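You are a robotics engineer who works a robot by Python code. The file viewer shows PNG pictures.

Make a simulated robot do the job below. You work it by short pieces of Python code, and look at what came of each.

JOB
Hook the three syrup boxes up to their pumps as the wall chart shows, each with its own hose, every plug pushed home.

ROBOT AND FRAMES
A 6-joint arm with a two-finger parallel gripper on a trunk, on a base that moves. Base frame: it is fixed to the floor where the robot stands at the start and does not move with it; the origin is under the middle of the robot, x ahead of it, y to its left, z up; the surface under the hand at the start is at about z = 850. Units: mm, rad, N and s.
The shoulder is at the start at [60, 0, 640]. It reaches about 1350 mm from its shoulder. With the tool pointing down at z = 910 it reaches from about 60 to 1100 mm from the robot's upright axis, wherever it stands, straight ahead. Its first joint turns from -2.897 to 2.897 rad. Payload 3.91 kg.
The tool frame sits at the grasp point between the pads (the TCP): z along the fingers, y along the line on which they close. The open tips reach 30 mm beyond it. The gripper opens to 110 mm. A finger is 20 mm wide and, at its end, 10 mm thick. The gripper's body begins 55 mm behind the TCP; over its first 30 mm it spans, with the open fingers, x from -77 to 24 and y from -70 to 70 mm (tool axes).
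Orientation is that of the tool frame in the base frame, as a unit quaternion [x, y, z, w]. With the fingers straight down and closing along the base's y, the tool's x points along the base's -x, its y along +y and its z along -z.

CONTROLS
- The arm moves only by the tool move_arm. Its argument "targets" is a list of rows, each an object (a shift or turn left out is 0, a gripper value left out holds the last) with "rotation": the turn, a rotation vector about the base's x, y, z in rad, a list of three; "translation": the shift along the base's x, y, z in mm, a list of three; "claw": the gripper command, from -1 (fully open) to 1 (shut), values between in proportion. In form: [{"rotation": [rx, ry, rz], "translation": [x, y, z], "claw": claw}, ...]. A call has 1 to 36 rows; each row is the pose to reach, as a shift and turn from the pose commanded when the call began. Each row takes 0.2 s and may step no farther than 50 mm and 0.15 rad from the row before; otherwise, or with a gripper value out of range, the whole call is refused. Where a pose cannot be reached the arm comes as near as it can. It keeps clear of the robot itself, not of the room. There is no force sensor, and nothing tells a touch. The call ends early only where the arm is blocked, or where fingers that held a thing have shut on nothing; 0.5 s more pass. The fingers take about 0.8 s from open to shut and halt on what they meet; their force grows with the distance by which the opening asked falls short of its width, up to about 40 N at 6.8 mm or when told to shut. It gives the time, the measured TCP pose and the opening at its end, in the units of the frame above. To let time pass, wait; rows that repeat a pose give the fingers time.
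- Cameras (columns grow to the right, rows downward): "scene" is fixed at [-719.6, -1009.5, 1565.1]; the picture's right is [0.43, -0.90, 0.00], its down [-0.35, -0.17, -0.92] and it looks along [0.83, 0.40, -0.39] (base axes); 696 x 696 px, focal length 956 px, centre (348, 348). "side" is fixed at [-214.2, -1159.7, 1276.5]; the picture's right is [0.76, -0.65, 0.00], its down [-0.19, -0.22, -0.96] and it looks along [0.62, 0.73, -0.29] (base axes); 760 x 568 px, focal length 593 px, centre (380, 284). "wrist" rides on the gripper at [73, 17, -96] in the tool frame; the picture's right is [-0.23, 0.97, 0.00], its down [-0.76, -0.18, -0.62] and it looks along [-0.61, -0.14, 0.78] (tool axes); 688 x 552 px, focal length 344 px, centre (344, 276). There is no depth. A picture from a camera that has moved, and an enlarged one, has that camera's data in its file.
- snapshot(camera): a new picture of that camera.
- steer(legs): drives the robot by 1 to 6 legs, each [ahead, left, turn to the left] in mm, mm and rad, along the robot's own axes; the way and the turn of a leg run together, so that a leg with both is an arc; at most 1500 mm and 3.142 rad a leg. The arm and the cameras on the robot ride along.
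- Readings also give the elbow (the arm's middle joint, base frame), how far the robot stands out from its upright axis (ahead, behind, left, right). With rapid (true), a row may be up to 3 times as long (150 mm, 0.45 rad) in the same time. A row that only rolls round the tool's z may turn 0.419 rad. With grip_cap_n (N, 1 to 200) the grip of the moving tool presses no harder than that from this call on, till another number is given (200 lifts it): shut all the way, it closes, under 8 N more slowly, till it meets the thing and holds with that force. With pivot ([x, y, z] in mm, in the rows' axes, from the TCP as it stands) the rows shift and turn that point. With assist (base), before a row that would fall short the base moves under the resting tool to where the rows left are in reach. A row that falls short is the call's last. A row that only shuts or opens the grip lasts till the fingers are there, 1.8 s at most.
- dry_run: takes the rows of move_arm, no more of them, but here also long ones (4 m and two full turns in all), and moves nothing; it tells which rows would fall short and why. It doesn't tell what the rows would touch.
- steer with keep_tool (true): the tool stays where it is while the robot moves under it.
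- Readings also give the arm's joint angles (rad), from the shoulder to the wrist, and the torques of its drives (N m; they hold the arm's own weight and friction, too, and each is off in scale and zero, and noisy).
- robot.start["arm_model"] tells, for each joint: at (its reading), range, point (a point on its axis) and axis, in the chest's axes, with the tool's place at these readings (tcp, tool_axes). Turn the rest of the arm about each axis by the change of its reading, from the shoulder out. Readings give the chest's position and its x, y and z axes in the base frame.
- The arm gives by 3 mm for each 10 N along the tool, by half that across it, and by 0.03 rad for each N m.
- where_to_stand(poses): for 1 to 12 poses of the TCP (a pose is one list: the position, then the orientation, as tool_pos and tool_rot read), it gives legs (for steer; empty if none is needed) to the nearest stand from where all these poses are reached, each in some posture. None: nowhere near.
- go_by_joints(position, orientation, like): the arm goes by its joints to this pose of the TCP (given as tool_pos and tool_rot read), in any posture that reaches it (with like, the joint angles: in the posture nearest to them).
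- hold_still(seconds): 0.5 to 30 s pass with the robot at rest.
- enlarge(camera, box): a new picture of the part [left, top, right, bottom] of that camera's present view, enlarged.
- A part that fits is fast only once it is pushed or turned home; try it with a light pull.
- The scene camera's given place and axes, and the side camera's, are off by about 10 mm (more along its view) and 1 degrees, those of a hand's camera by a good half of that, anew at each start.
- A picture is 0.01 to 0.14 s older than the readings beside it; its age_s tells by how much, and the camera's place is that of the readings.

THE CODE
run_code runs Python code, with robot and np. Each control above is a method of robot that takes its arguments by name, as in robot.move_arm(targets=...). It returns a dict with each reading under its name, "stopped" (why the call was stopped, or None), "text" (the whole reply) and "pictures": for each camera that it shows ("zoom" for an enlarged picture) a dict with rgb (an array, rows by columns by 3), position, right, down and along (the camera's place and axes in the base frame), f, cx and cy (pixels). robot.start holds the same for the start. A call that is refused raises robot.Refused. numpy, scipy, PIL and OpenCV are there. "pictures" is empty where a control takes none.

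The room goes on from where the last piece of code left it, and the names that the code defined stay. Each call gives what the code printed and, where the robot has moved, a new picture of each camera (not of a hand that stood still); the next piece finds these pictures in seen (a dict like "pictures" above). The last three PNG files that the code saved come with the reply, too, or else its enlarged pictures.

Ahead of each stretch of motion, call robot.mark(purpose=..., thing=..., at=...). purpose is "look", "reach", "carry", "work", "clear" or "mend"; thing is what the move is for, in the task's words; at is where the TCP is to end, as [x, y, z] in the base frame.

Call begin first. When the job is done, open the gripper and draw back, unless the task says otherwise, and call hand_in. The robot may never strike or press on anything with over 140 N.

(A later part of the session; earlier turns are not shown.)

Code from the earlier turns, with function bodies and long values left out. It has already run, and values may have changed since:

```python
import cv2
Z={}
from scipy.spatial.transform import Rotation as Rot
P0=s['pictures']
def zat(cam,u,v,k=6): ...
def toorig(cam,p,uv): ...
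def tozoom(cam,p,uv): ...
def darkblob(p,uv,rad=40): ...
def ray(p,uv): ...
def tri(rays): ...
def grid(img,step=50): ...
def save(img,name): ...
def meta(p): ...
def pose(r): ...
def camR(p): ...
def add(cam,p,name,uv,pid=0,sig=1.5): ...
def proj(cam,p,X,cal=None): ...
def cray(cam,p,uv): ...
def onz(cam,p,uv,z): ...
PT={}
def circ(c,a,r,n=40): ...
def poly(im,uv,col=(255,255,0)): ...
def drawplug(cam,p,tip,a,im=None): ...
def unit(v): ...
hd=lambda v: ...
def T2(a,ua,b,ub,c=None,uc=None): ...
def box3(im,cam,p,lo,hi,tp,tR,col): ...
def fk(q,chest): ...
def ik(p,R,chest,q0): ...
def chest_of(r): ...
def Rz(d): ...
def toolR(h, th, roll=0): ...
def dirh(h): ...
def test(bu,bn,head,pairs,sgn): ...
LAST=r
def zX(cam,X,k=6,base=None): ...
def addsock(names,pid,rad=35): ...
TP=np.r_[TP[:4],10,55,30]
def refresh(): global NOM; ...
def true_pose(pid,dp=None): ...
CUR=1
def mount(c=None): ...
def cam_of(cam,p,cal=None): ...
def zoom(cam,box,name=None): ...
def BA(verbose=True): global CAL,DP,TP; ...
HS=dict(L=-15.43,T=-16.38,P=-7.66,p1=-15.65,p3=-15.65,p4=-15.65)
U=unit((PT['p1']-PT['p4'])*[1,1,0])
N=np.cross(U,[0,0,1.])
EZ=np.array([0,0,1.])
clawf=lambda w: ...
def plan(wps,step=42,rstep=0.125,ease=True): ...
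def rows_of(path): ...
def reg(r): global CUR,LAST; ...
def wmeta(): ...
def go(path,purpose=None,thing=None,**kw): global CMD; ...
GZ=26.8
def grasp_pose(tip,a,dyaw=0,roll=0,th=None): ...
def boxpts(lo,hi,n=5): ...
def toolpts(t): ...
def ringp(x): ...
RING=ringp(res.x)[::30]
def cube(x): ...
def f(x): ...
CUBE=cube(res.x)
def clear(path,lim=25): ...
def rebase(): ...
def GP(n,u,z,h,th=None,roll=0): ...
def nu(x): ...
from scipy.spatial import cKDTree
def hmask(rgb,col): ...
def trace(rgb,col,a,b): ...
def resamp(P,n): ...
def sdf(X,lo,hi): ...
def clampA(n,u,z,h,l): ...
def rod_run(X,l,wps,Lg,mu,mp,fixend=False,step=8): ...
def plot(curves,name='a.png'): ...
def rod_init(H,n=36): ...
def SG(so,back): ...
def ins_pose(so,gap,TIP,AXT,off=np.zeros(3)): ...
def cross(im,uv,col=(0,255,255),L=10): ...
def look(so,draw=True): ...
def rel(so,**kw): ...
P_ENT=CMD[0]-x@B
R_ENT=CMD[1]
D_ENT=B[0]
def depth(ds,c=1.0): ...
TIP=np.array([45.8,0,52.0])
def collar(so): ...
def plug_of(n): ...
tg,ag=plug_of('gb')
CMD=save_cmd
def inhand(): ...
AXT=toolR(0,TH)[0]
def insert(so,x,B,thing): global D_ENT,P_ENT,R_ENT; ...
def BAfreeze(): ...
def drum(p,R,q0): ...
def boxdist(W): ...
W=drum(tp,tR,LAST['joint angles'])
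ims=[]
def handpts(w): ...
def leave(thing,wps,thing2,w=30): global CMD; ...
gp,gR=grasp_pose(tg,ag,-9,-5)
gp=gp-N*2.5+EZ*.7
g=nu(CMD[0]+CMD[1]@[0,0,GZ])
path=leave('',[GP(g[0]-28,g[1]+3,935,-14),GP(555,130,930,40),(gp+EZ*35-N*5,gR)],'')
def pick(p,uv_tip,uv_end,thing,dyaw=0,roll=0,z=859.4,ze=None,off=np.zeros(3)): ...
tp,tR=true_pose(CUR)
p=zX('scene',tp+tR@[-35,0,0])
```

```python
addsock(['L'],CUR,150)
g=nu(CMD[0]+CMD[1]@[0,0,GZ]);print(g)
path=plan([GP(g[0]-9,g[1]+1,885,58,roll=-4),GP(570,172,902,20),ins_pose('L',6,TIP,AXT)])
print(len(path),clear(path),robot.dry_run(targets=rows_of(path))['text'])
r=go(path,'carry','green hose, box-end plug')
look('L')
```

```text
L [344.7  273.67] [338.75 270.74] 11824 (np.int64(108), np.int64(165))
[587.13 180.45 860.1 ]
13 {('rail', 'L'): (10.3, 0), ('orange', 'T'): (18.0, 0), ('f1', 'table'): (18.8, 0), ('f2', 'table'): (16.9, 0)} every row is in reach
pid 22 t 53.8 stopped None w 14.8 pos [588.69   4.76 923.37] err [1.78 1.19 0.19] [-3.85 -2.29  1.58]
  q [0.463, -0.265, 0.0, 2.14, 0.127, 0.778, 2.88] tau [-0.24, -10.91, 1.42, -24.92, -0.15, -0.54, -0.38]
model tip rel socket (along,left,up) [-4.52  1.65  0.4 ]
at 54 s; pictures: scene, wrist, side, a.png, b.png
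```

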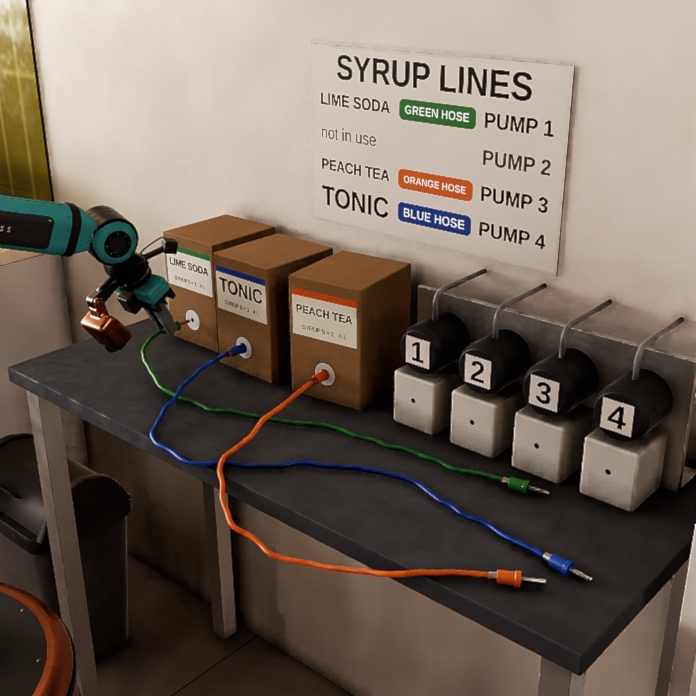

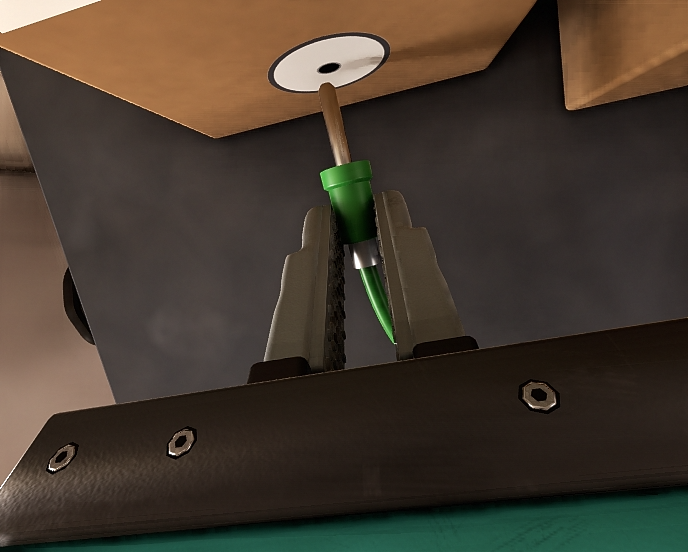

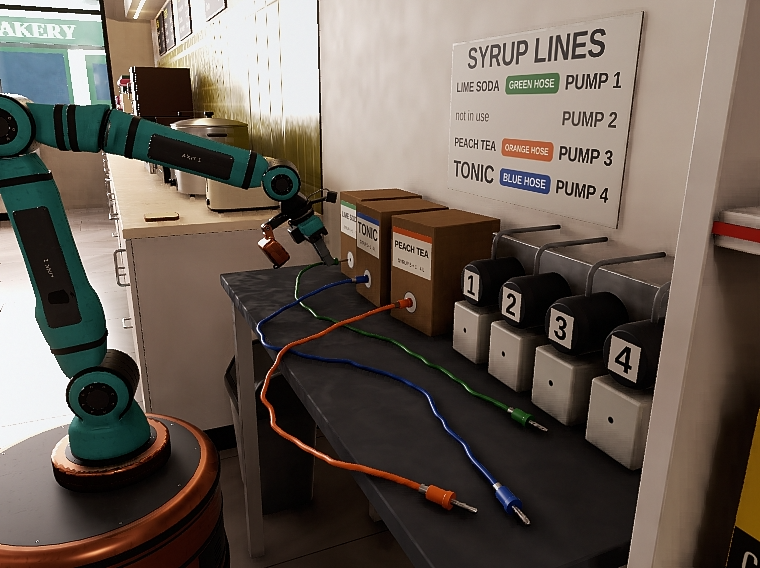

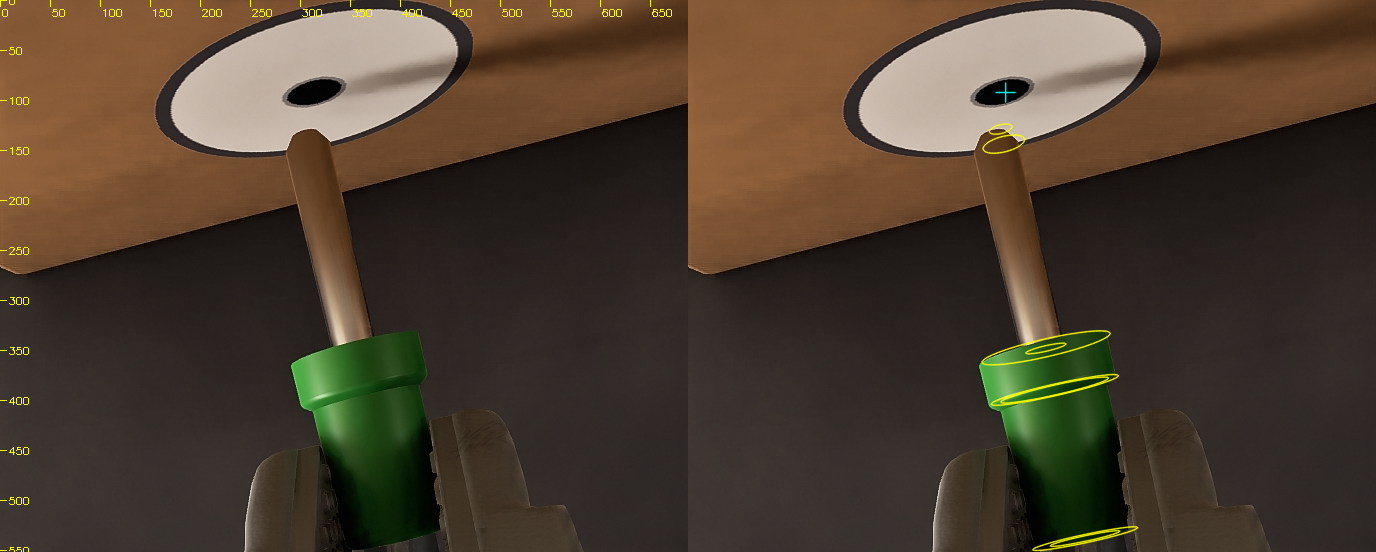

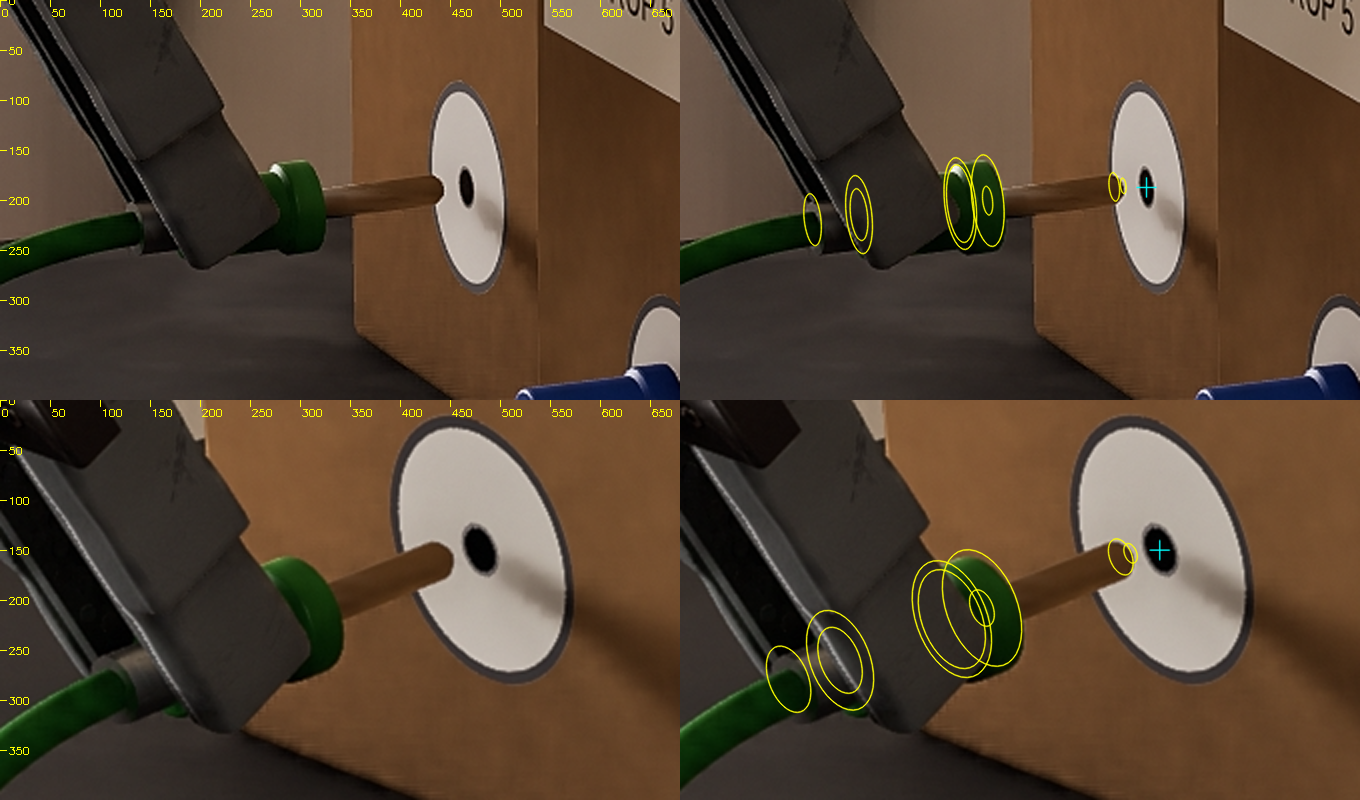

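```python
def insert(so,x,B,thing,dyaw=0,dpitch=0,press=35.5):
    global P_ENT,R_ENT,D_ENT
    dR=Rz(dyaw)@Rot.from_rotvec(B[1]*np.radians(dpitch)).as_matrix()
    R_ENT=dR@CMD[1]; P_ENT=CMD[0]+CMD[1]@TIP-R_ENT@TIP-x@B; D_ENT=B[0]; e0=(true_pose(CUR)[0]-CMD[0])@D_ENT
    dep=lambda: (true_pose(CUR)[0]-P_ENT)@D_ENT-e0
    go(depth([-3.5,0,5,11]),'work',thing);print('depth',dep())
    if dep()<7: look(so);return
    go(depth([18,25,31,press]),'work',thing+', pressed home');print('depth',dep());c1=collar(so)
    if dep()<28.5: look(so);return
    go(depth([31,27.3]),'work',thing+', light pull');print('depth',dep());c2=collar(so)
    look(so);save(np.vstack([c1,c2]),'c.png')
x,B=rel('L',wrist=(305.5,134),side=(440.5,189),scene=(446.5,158))
insert('L',x,B,'green hose plug into the lime soda box',dyaw=-1.1)
```

```text
tip rel (along,left,up) [-4.7   2.55 -0.52] res [ 0.05  0.17  0.36  0.28 -0.12 -0.3 ] {'wrist': array([315.38,  92.1 ]), 'side': array([466.5 , 187.45]), 'scene': array([479.78, 150.11])}
pid 23 t 55.3 stopped None w 14.8 pos [602.39  -1.95 923.54] err [ 0.67 -0.09 -0.17] [0.85 2.13 2.07]
  q [0.456, -0.237, 0.0, 2.117, 0.112, 0.775, 2.915] tau [1.71, -12.96, 1.3, -24.69, -0.2, -0.95, -0.25]
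depth 10.27184391156255
pid 24 t 56.7 stopped None w 14.8 pos [622.2   -6.72 923.76] err [-3.13  1.65  0.06] [ 4.85 14.47  1.45]
  q [0.447, -0.199, 0.0, 2.08, 0.105, 0.782, 2.929] tau [0.24, -11.79, 0.88, -29.51, -0.04, -4.0, -0.31]
depth 30.637390122083094
pid 25 t 58.4 stopped None w 14.8 pos [621.06  -6.79 923.87] err [ 3.63 -0.59  0.16] [ 0.63 -3.6   3.22]
  q [0.45, -0.208, 0.0, 2.091, 0.113, 0.764, 2.918] tau [3.41, -16.14, 1.63, -20.87, -1.08, 0.91, -0.03]
depth 29.554825318533712
model tip rel socket (along,left,up) [29.74 -1.9   0.89]
at 60 s; pictures: scene, wrist, side, a.png, b.png, c.png
```

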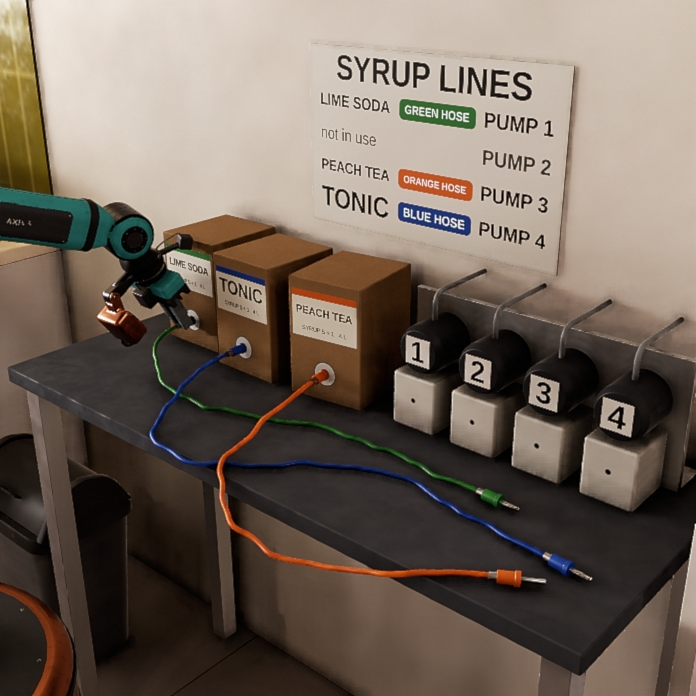

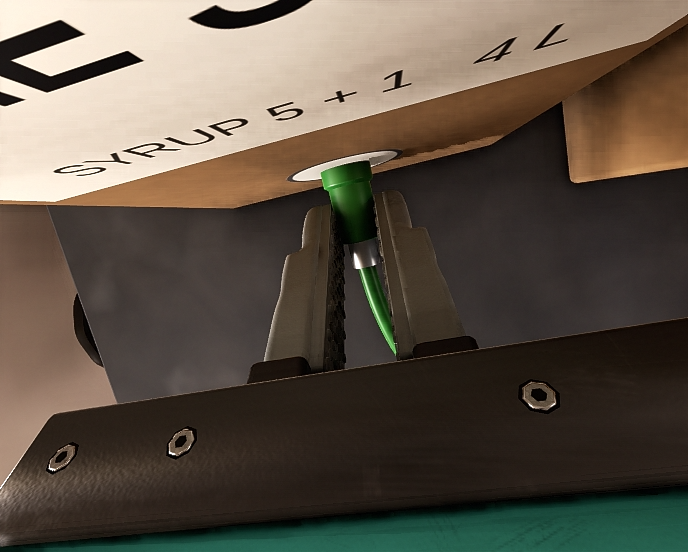

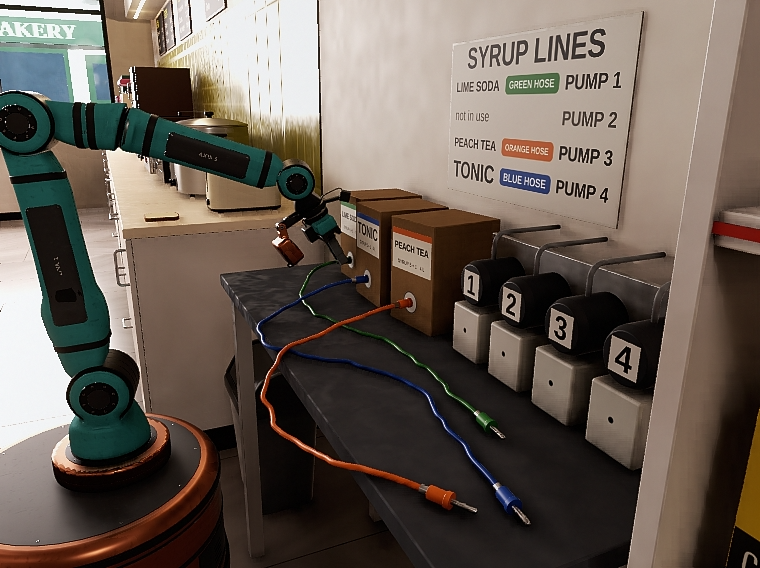

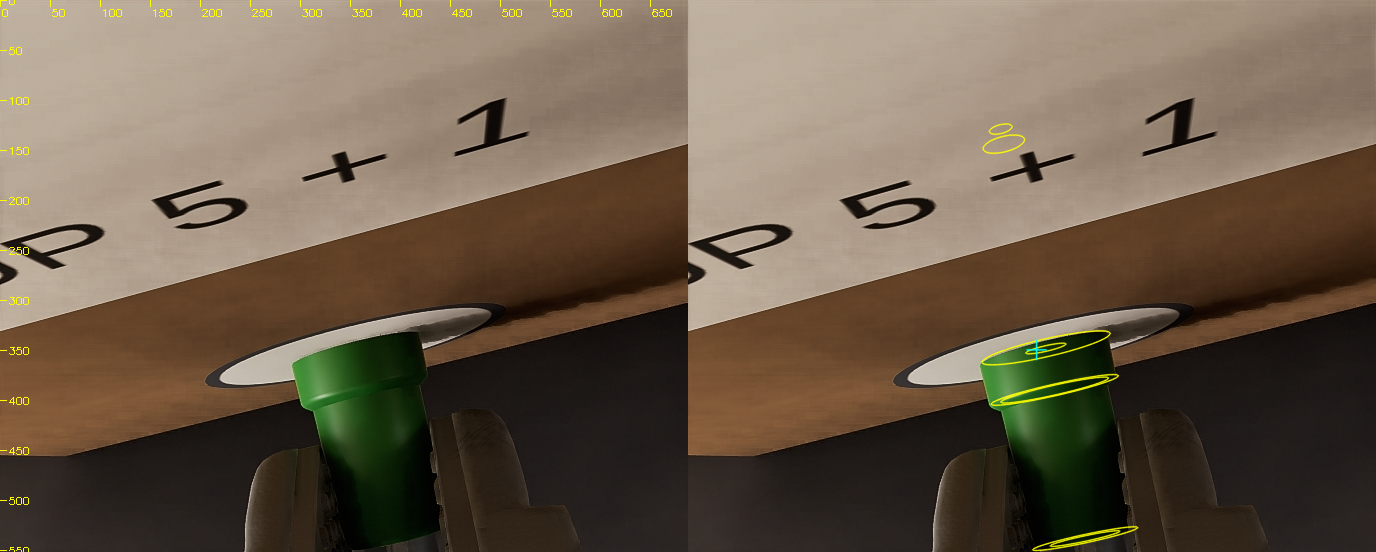

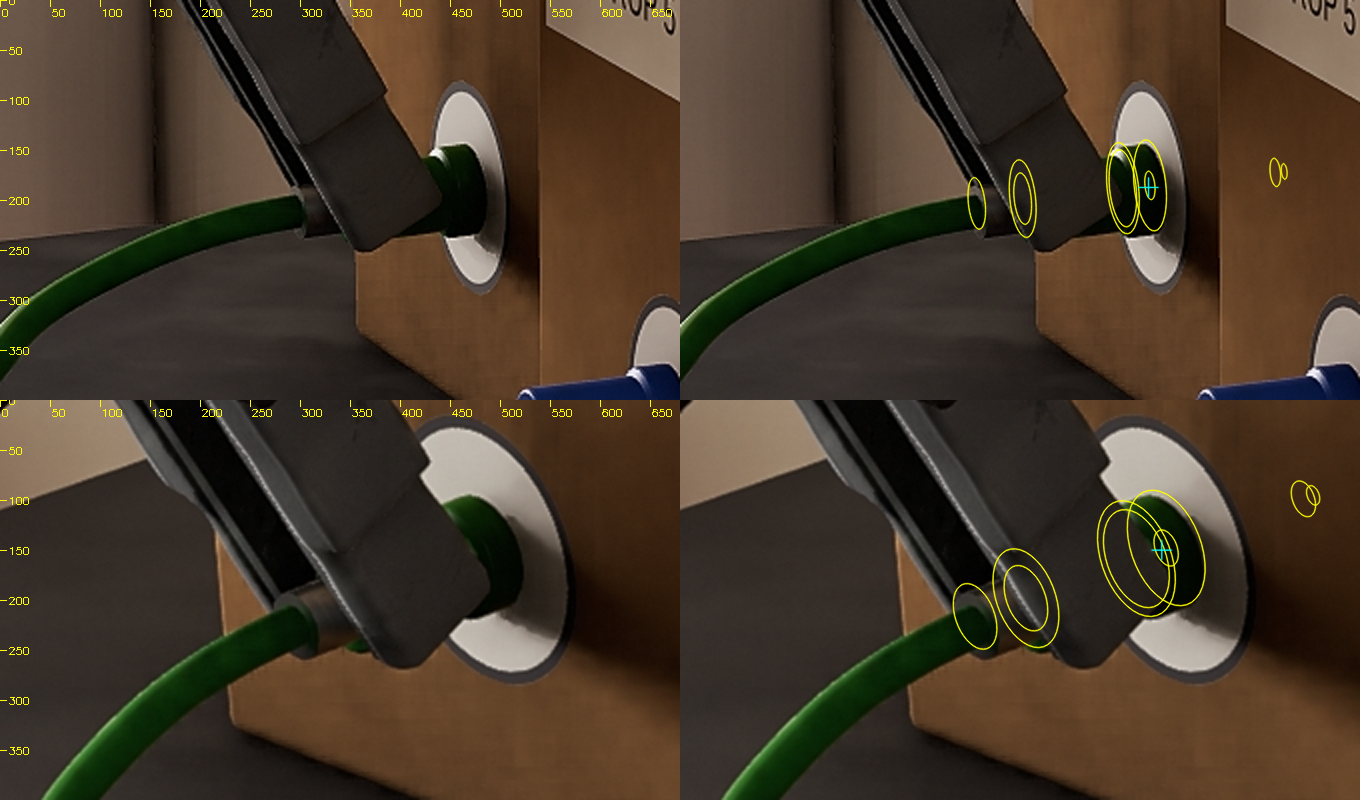

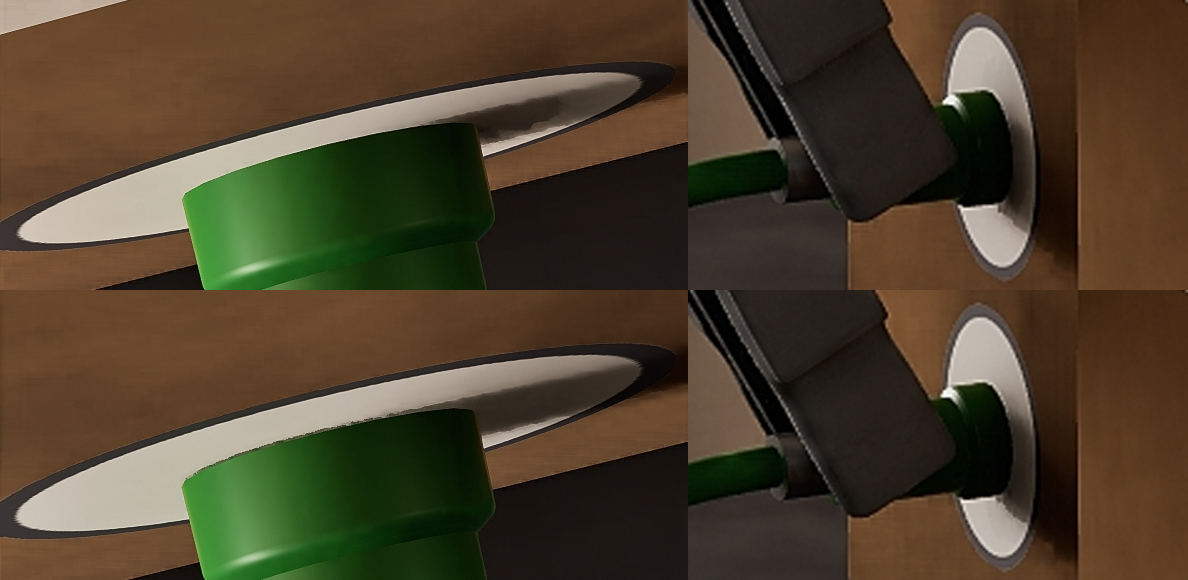

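```python
Z['sc_p']=zoom('scene',[466,470,602,606]);Z['sd_p']=zoom('side',[390,400,564,530])
save(grid(Z['sc_p']['rgb']),'a.png');save(grid(Z['sd_p']['rgb']),'b.png')
a1=zoom('side',[500,200,760,568]);a2=zoom('scene',[500,500,696,696]);save(np.hstack([a1['rgb'],a2['rgb'][-568:]]),'c.png')
```

```text
at 63 s; pictures: a.png, b.png, c.png
```

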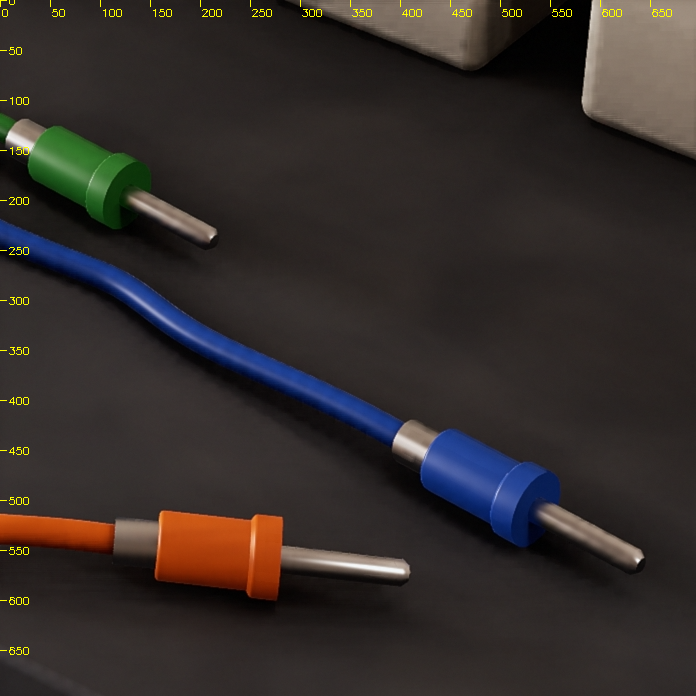

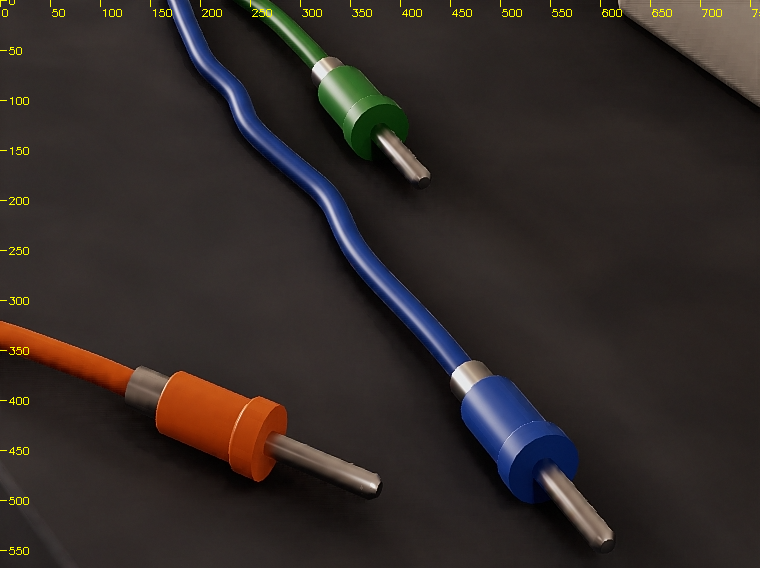

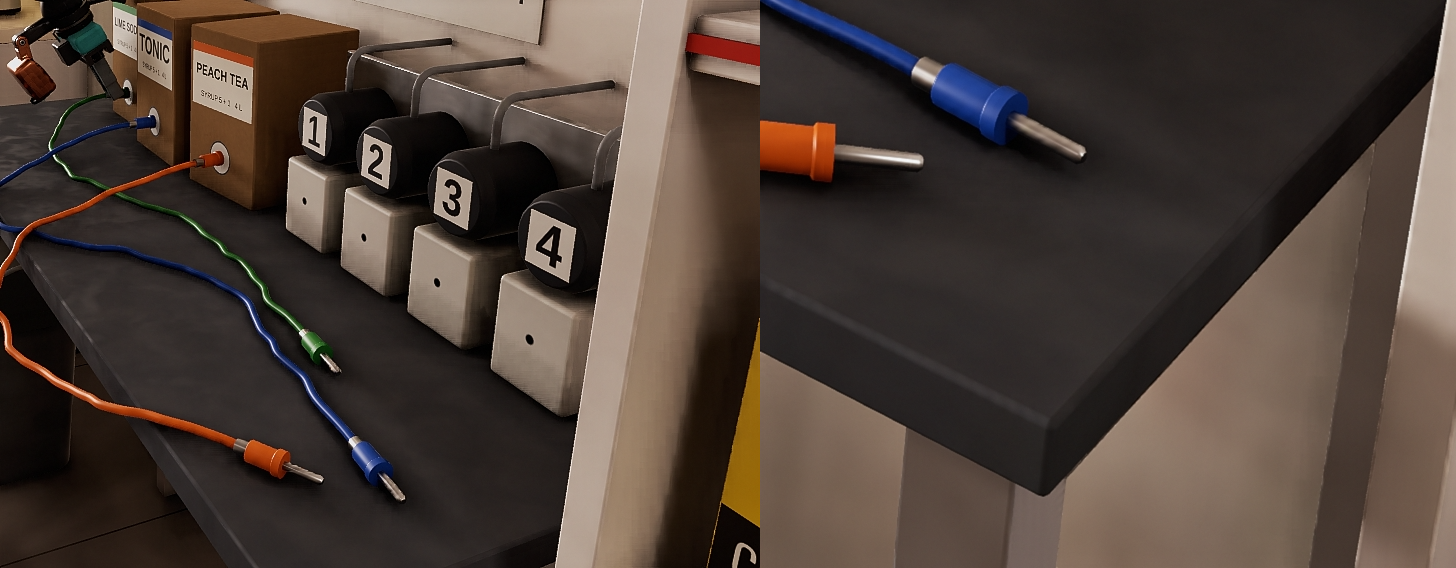

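```python
PL={}
for n,(a1,b1),(a2,b2) in [('gp',((214,240),(424.5,182)),((19,138),(326,72))),('bp',((641,564),(606.5,545.5)),((408,440),(469,381))),('op',((409,572),(378,488)),((116,540),(135,386)))]:
    t,e1=tri([cray('scene',Z['sc_p'],a1),cray('side',Z['sd_p'],b1)]);e,e2=tri([cray('scene',Z['sc_p'],a2),cray('side',Z['sd_p'],b2)])
    PL[n]=(t,unit(t-e));print(n,nu(t),nu(e),np.linalg.norm(t-e),hd(t-e),e1[0],e2[0])
# shelf post: its left edge in both cameras
o1,d1=cray('scene',P0['scene'],(684,650));o2,d2=cray('side',P0['side'],(645,450))
k=np.linalg.solve(np.c_[d1[:2],-d2[:2]],(o2-o1)[:2]);print('post',nu(o1+k[0]*d1))
ch=chest_of(LAST);q0=np.array(LAST['joint angles'])
DRV=-1015.
tb,ab=PL['bp'];ab=unit(ab*[1,1,0]);gp,gR=grasp_pose(tb,ab);end=(gp+EZ*85-U*DRV,gR)
g=nu(CMD[0]+CMD[1]@[0,0,GZ])
A=GP(g[0]-50,g[1]+5,950,-12);qa,_=ik(*A,ch,q0);qb,_=ik(*end,ch,[-.1,-.2,0,2.1,-.46,1.5,-1]);print(qa,qb)
wps=[A]
for s_ in np.linspace(0,1,9)[1:]:
    p,R,_=fk(qa+(qb-qa)*s_,ch);wps.append((p,camR(dict(right=R[:,0],down=R[:,1],along=R[:,2]))));print(nu(p+R@[0,0,GZ]))
def leave(wps,w=30,**kw):
    global CMD
    c=clawf(w);keep=list(CMD);first=[(CMD[0],CMD[1],c)];CMD[2]=c
    path=plan(wps,**kw);CMD=keep;return first+path
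path=leave(wps,rstep=0.147);print(len(path),clear(path,60))
```

```text
gp [ 508.46 -619.38  859.39] [ 516.95 -553.06  858.93] 66.86366152318539 -112.9401121710135 0.09323441878675033 0.02935877880705317
bp [ 457.22 -767.87  860.11] [ 466.13 -701.29  858.48] 67.20111896229525 -113.26132087063012 0.10350292570738862 0.269765587616134
op [ 420.67 -728.25  859.23] [ 385.51 -670.91  860.17] 67.26740702388575 -74.12914060074824 0.01546348655604239 0.07174887841401548
post [ 459.2  -886.2   821.68]
[ 0.48 -0.31  0.    2.09  0.17  0.89  2.8 ] [-0.09 -0.22  0.    2.02 -0.43  1.59 -1.02]
[548.69 191.84 939.24]
[536.61 214.65 931.07]
[523.6  234.   925.73]
[510.39 250.36 923.41]
[497.54 264.3  924.21]
[485.45 276.51 928.15]
[474.3  287.72 935.17]
[464.11 298.67 945.11]
36 {('rail', 'L'): (43.6, 0), ('rail', 'T'): (47.7, 0), ('orange', 'table'): (50.6, 0), ('cam', 'L'): (11.5, 0), ('f1', 'table'): (42.6, 0), ('f1', 'L'): (16.2, 0), ('f2', 'table'): (42.6, 0), ('f2', 'L'): (15.5, 0), ('neck', 'L'): (59.4, 0), ('orange', 'L'): (18.7, 20)}
at 63 s; pictures: none, as the robot has not moved
```

```python
wps2=[(p-N*25*np.sin(np.pi*i/8)+EZ*20*np.sin(np.pi*i/8),R) for i,(p,R) in enumerate(wps)]
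path=leave(wps2,rstep=0.147);print(len(path),clear(path,45))
d=robot.dry_run(targets=rows_of(path));print(d['text'])
if 'every row' in d['text']:
    r=go(path,'clear','green hose, box-end plug')
```

```text
36 {('rail', 'L'): (43.6, 0), ('cam', 'L'): (11.5, 0), ('f1', 'table'): (42.6, 0), ('f1', 'L'): (16.2, 0), ('f2', 'table'): (42.6, 0), ('f2', 'L'): (15.5, 0), ('orange', 'L'): (43.3, 20)}
would fall short: row 25 (row 25: joint 6 at its end (1 is at the shoulder); short by 5.0 mm and 3.316 rad; another posture of the arm reaches the last pose; with assist the robot looks for a place from which the rows are in reach)
at 63 s; pictures: scene, wrist, side
```

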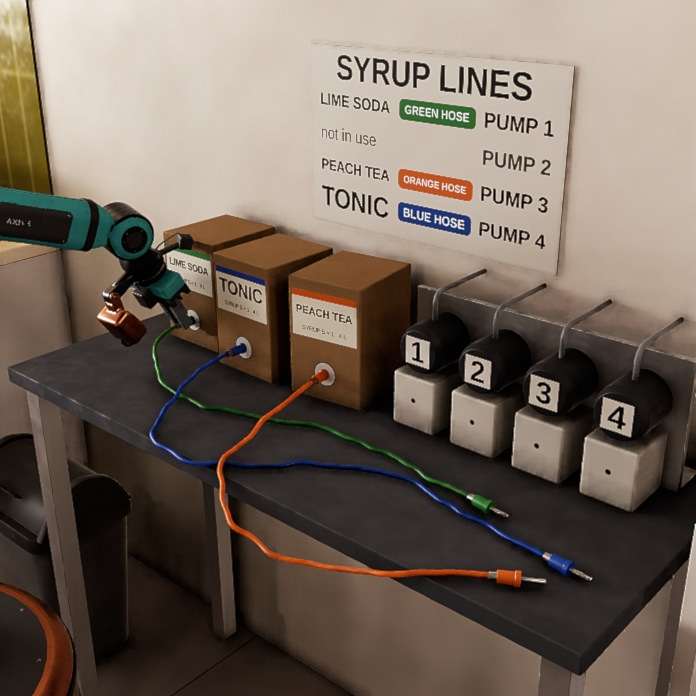

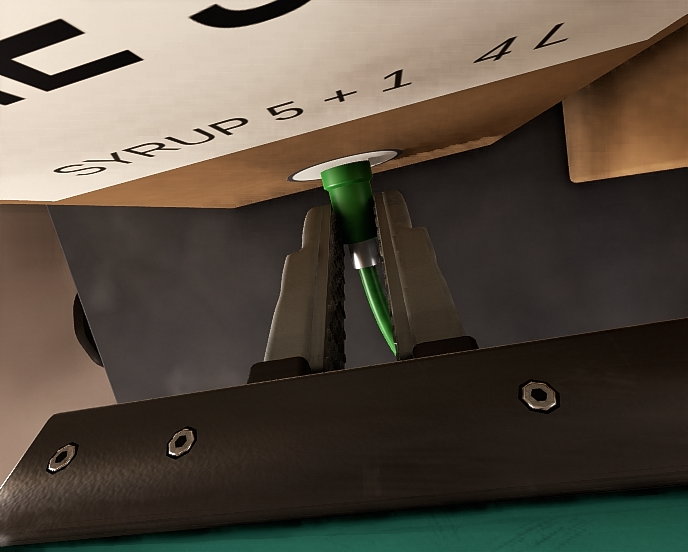

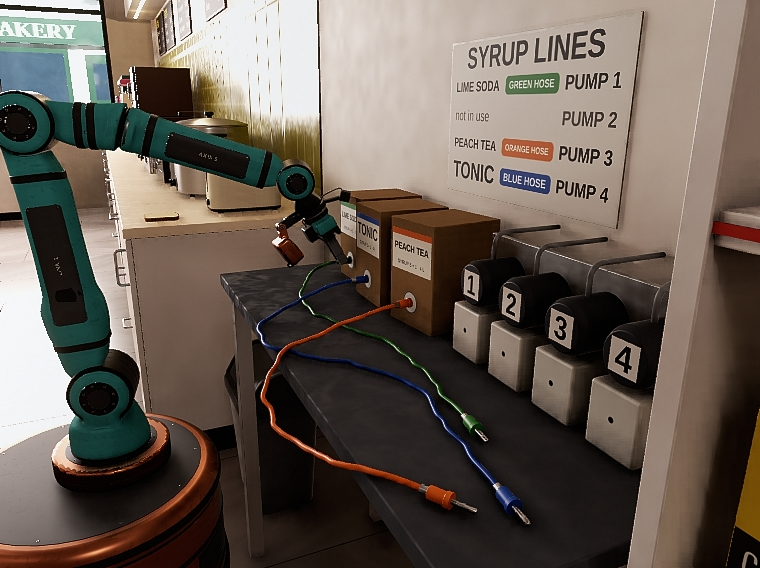

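```python
d=robot.dry_run(targets=rows_of(path[:18]));print(d['text'])
r=go(path[:18],'clear','green hose, box-end plug')
d=robot.dry_run(targets=rows_of(path[18:]));print(d['text'])
if 'every row' in d['text']:
    r=go(path[18:],'reach','blue hose, pump-end plug')
```

```text
every row is in reach
pid 26 t 67.0 stopped None w 30.5 pos [535.92 107.68 969.41] err [ 0.63  1.56 -0.68] [-0.84 -2.93 -3.8 ]
  q [0.218, -0.314, 0.0, 2.053, -0.101, 1.257, 1.082] tau [0.12, -9.3, 1.04, -23.98, -0.51, -0.33, -0.35]
every row is in reach
pid 27 t 71.1 stopped None w 30.5 pos [532.86 174.4  967.94] err [ 0.35  0.19 -0.72] [2.58 3.49 1.12]
  q [-0.094, -0.216, 0.0, 2.016, -0.429, 1.595, -1.026] tau [-0.37, -13.04, 1.55, -23.83, -0.62, 0.24, -0.33]
at 71 s; pictures: scene, wrist, side
```

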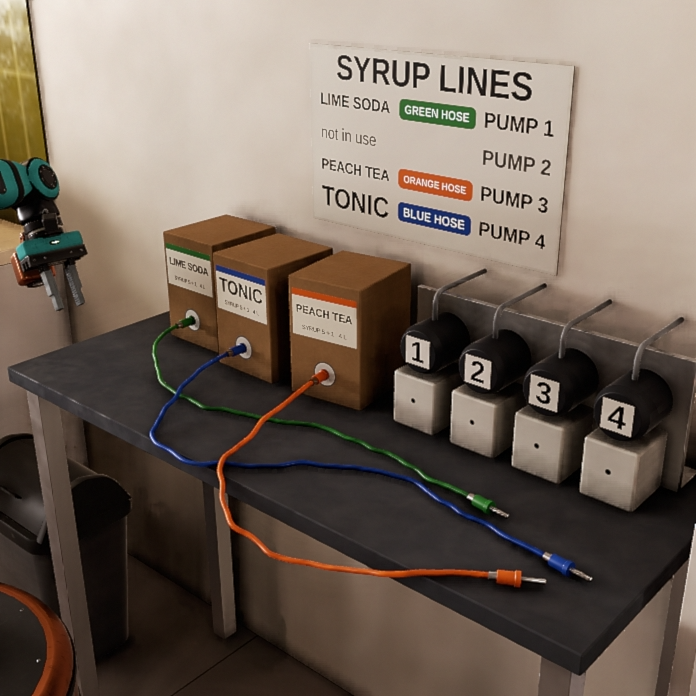

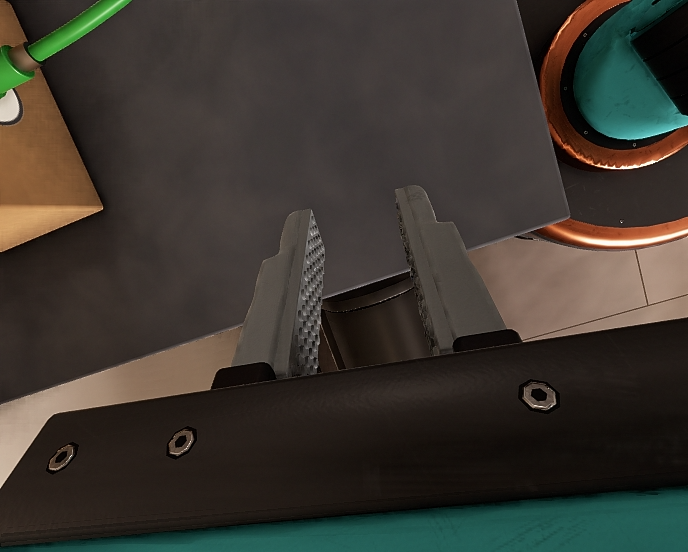

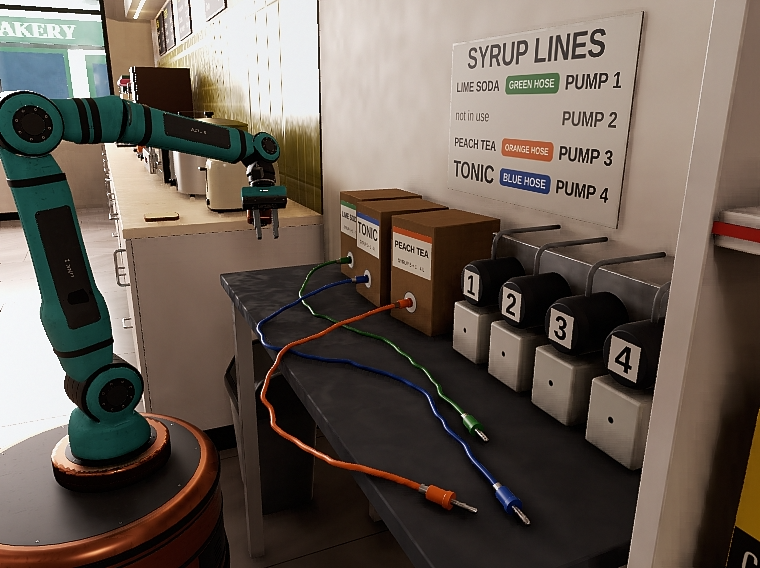

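```python
d=U*DRV; dl=chest_of(LAST)[1].T@d
robot.mark(purpose='reach',thing='blue hose, pump-end plug',at=(CMD[0]+d).tolist())
r=robot.steer(legs=[[float(dl[0]),float(dl[1]),0.0]])
print(r['text']);CMD[0]=CMD[0]+d;reg(r);rebase()
p=Z['w']=zX('wrist',tb-ab*34,3.5); save(np.hstack([grid(p['rgb']),drawplug('wrist',p,tb,ab)]),'a.png')
tp,tR=true_pose(CUR)
Z['sc_f']=zX('scene',tp+tR@[0,0,-25]);Z['sd_f']=zX('side',tp+tR@[0,0,-25],5)
save(np.hstack([grid(Z['sc_f']['rgb'])[:568],grid(Z['sd_f']['rgb'])]),'b.png')
for n in ['s1','s2','s3','s4']: v=toolpts(TP)[n];print(n,proj('scene',Z['sc_f'],tp+tR@v),proj('side',Z['sd_f'],tp+tR@v))
```

```text
clock: 76.3
tool_pos: [256.9, -792.4, 968.4]
tool_rot: [-0.53, 0.811, -0.133, -0.208]
width: 30.5
joint angles: [-0.094, -0.215, 0.0, 2.014, -0.429, 1.597, -1.025]
joint torques: [0.07, -14.05, 1.35, -23.14, -0.84, 0.25, -0.34]
elbow: [-246.6, -749.4, 1224.0]
robot x, y, heading: [-227.4, -742.2, -0.005]
stands out: [575.0, 305.0, 305.0, 305.0]
chest position: [-164.6, -743.0, 639.8]
chest axes: [[1.0, -0.0077, -0.002], [0.0077, 1.0, -0.0002], [0.002, 0.0002, 1.0]]
pid 28 t 76.3 stopped None w 30.5 pos [ 256.37 -792.62  968.42] err [-2.44 10.58 -0.24] [ 0.75  4.44 -9.55]
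  q [-0.094, -0.215, 0.0, 2.014, -0.429, 1.597, -1.025] tau [0.07, -14.05, 1.35, -23.14, -0.84, 0.25, -0.34]
s1 [217.83 220.25] [197.96 110.07]
s2 [288.37 186.6 ] [289.69 100.64]
s3 [453.48 107.83] [505.93  78.39]
s4 [518.84  76.65] [592.12  69.52]
at 76 s; pictures: scene, wrist, side, a.png, b.png
```

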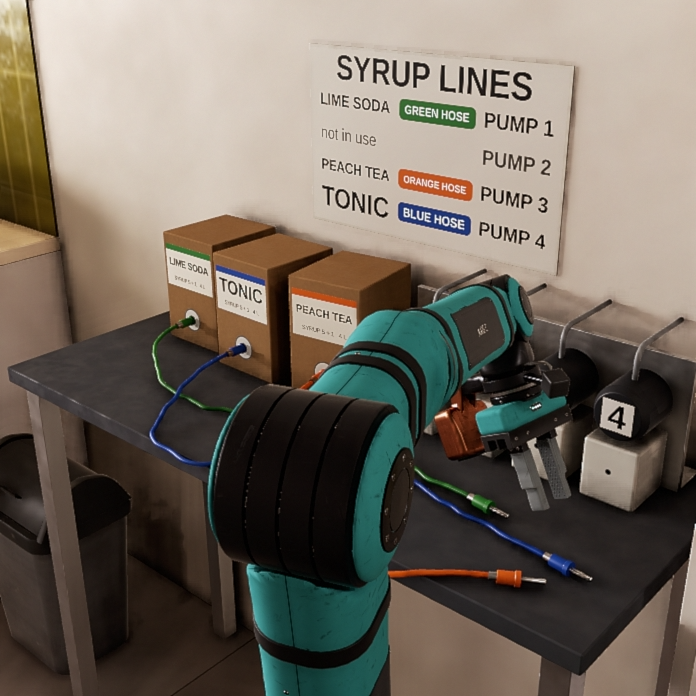

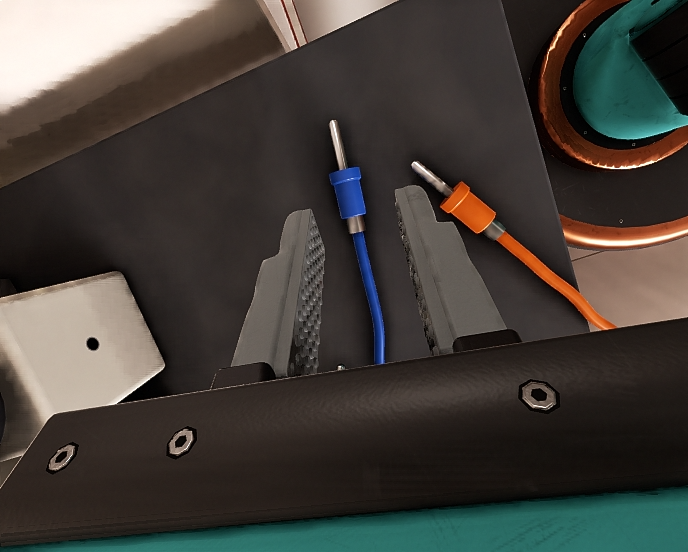

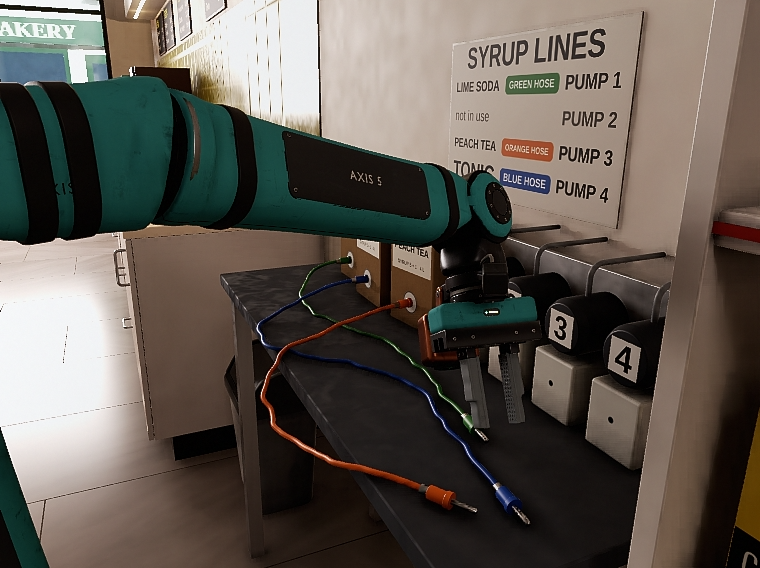

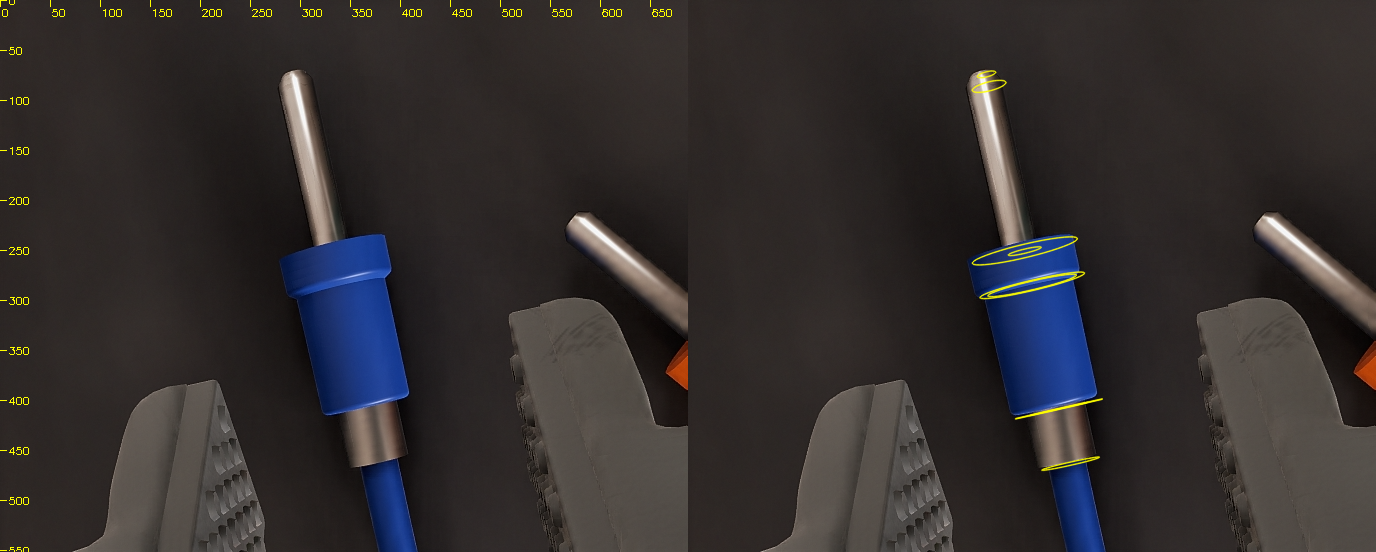

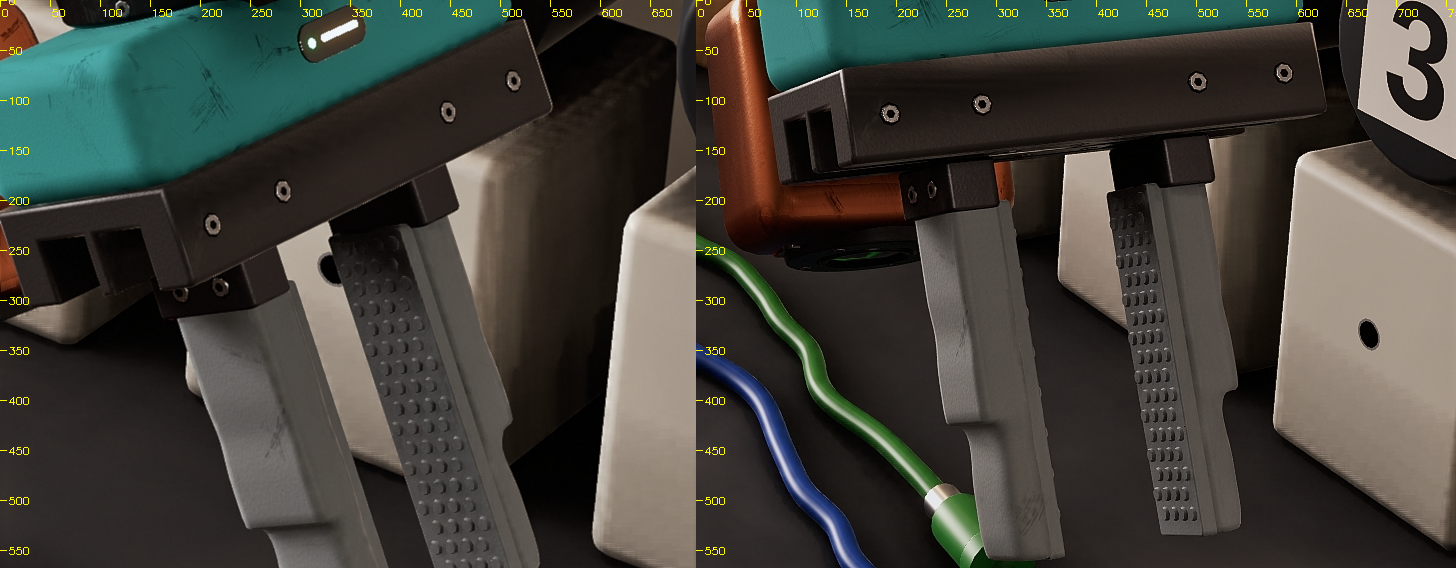

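```python
for n,uv in dict(s1=(213,225),s2=(283,191.5),s3=(448.5,112.5),s4=(514,81.5)).items(): add('scene',Z['sc_f'],n,uv,CUR)
for n,uv in dict(s1=(890.5,114),s2=(982.3,104.5),s3=(1198,82),s4=(1284,73)).items(): add('side',Z['sd_f'],n,(uv[0]-696,uv[1]),CUR)
addsock(['p4'],CUR,90)
BA(['p1','p3','p4'])
Z['sc_g']=zat('scene',470,505);Z['sd_g']=zat('side',462,420)
save(np.hstack([grid(Z['sc_g']['rgb'])[:568],grid(Z['sd_g']['rgb'])]),'a.png')
```

```text
p4 [341.06 279.02] [327.68 275.91] 4060 (np.int64(71), np.int64(75))
cost 23.8 226
scene [-4.67  6.42 -8.34] [-0.34  0.01  0.29] sd [1.18 1.37 1.18] [0.05 0.04 0.05]
side [-3.01  6.78 12.66] [ 0.34  0.08 -0.41] sd [0.83 0.84 0.91] [0.04 0.04 0.05]
wrist [-4.92  0.67  9.96] [-0.39 -0.06  0.58] sd [0.14 0.35 0.35] [0.08 0.05 0.05]
[ 23.5  -64.35  45.99  25.25   9.79  55.87  29.87]
dp 5 [-0.05 -0.2  -0.09] [ 0.03  0.06 -0.72]
dp 14 [-0.1  -0.2   0.19] [ 0.01 -0.17 -0.59]
dp 21 [-0.02 -0.11  0.03] [ 0.01 -0.02 -0.05]
dp 28 [-0.05  0.26 -0.59] [ 0.06 -0.37  0.48]
p1 [ 513.89 -521.37  899.7 ] [0.34 0.31 0.51]
p3 [ 454.71 -733.42  899.72] [0.45 0.43 0.52]
p4 [ 425.1  -839.45  899.72] [0.5  0.49 0.53]
at 76 s; pictures: a.png
```

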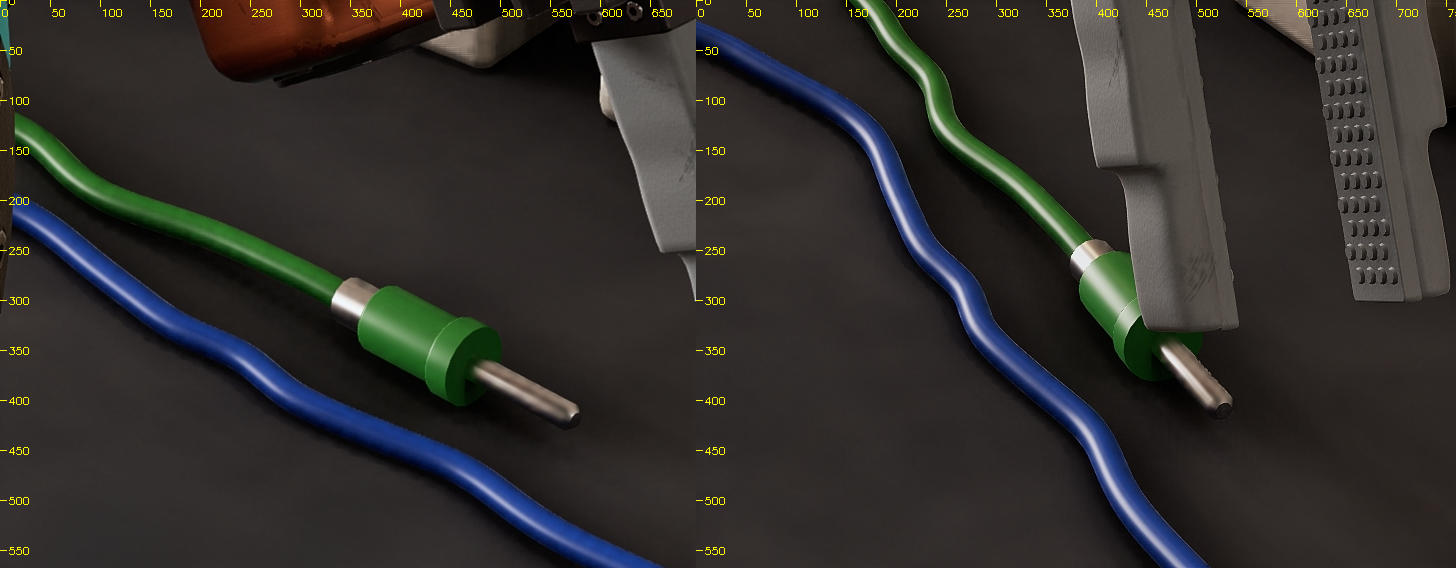

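```python
t,e1=tri([cray('scene',Z['sc_g'],(575,418.5)),cray('side',Z['sd_g'],(1224.5-696,409.5))]);e,e2=tri([cray('scene',Z['sc_g'],(347,299.5)),cray('side',Z['sd_g'],(1089-696,260))])
tg,ag=t,unit(t-e);print(nu(t),nu(e),hd(ag),np.linalg.norm(t-e),e1,e2)
def hose3d(pa,pb,col,a0,a1,b0,b1,n=16):
    A,_=resamp(trace(pa['rgb'],col,a0,a1),n);kd=cKDTree(resamp(trace(pb['rgb'],col,b0,b1),2000)[0]);H=[]
    for uv in A:
        zs=np.arange(852,875,.25);X=np.array([onz('scene',pa,uv,z) for z in zs]);d=kd.query(proj('side',pb,X))[0];H.append(X[d.argmin()])
    return np.array(H)
HB=hose3d(Z['sc_g'],Z['sd_g'],'b',(20,215),(640,575),(5,42),(490,565));HG=hose3d(Z['sc_g'],Z['sd_g'],'g',(20,130),(330,290),(175,5),(385,250),9)
print(np.array([nu(x) for x in HB]).T.round());print(np.array([nu(x) for x in HG]).T.round())
HBd=resamp(HB,200)[0];HGd=resamp(HG,200)[0];GPd=np.array([tg-ag*k for k in range(30,59,2)])
for nm,(t_,a_),w in(('blue',(tb,ab),30),('green',(tg,unit(ag*[1,1,0])),24)):
    gp,gR=grasp_pose(t_,a_)
    for part,X in handpts(w).items():
        if part in('orange','f1','f2'):
            if part!='orange': X=np.vstack([X,boxpts([-10,X[:,1].min(),15],[10,X[:,1].max(),30],8)])
            W=gp+X@gR.T;print(nm,part,'blue hose',round(cKDTree(HBd).query(W)[0].min()-3.7,1),'green hose',round(cKDTree(HGd).query(W)[0].min()-3.7,1),'green plug',round(cKDTree(GPd).query(W)[0].min()-9,1))
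```

```text
[ 508.97 -619.56  859.86] [ 517.   -553.64  859.52] -112.592168216596 66.40794703353872 [np.float64(0.07792793236556027), np.float64(0.07792793236541357)] [np.float64(0.02688099850650422), np.float64(0.026880998506345035)]
[[ 507.  505.  500.  495.  493.  493.  489.  486.  485.  484.  487.  484.  480.  479.  478.  474.]
 [-468. -483. -497. -512. -524. -536. -551. -562. -575. -588. -597. -611. -624. -633. -645. -658.]
 [ 852.  854.  854.  854.  852.  852.  854.  852.  853.  854.  852.  855.  856.  852.  852.  855.]]
[[ 539.  533.  527.  529.  530.  531.  524.  527.  519.]
 [-444. -459. -473. -483. -495. -506. -523. -531. -548.]
 [ 852.  855.  855.  852.  852.  852.  859.  854.  859.]]
blue orange blue hose 4.0 green hose 33.5 green plug 2.0
blue f1 blue hose 43.5 green hose 147.4 green plug 106.7
blue f2 blue hose 42.4 green hose 140.1 green plug 97.3
green orange blue hose 25.6 green hose 9.6 green plug 89.3
green f1 blue hose 3.1 green hose 11.7 green plug 3.0
green f2 blue hose 36.7 green hose 10.2 green plug 3.0
at 76 s; pictures: none, as the robot has not moved
```

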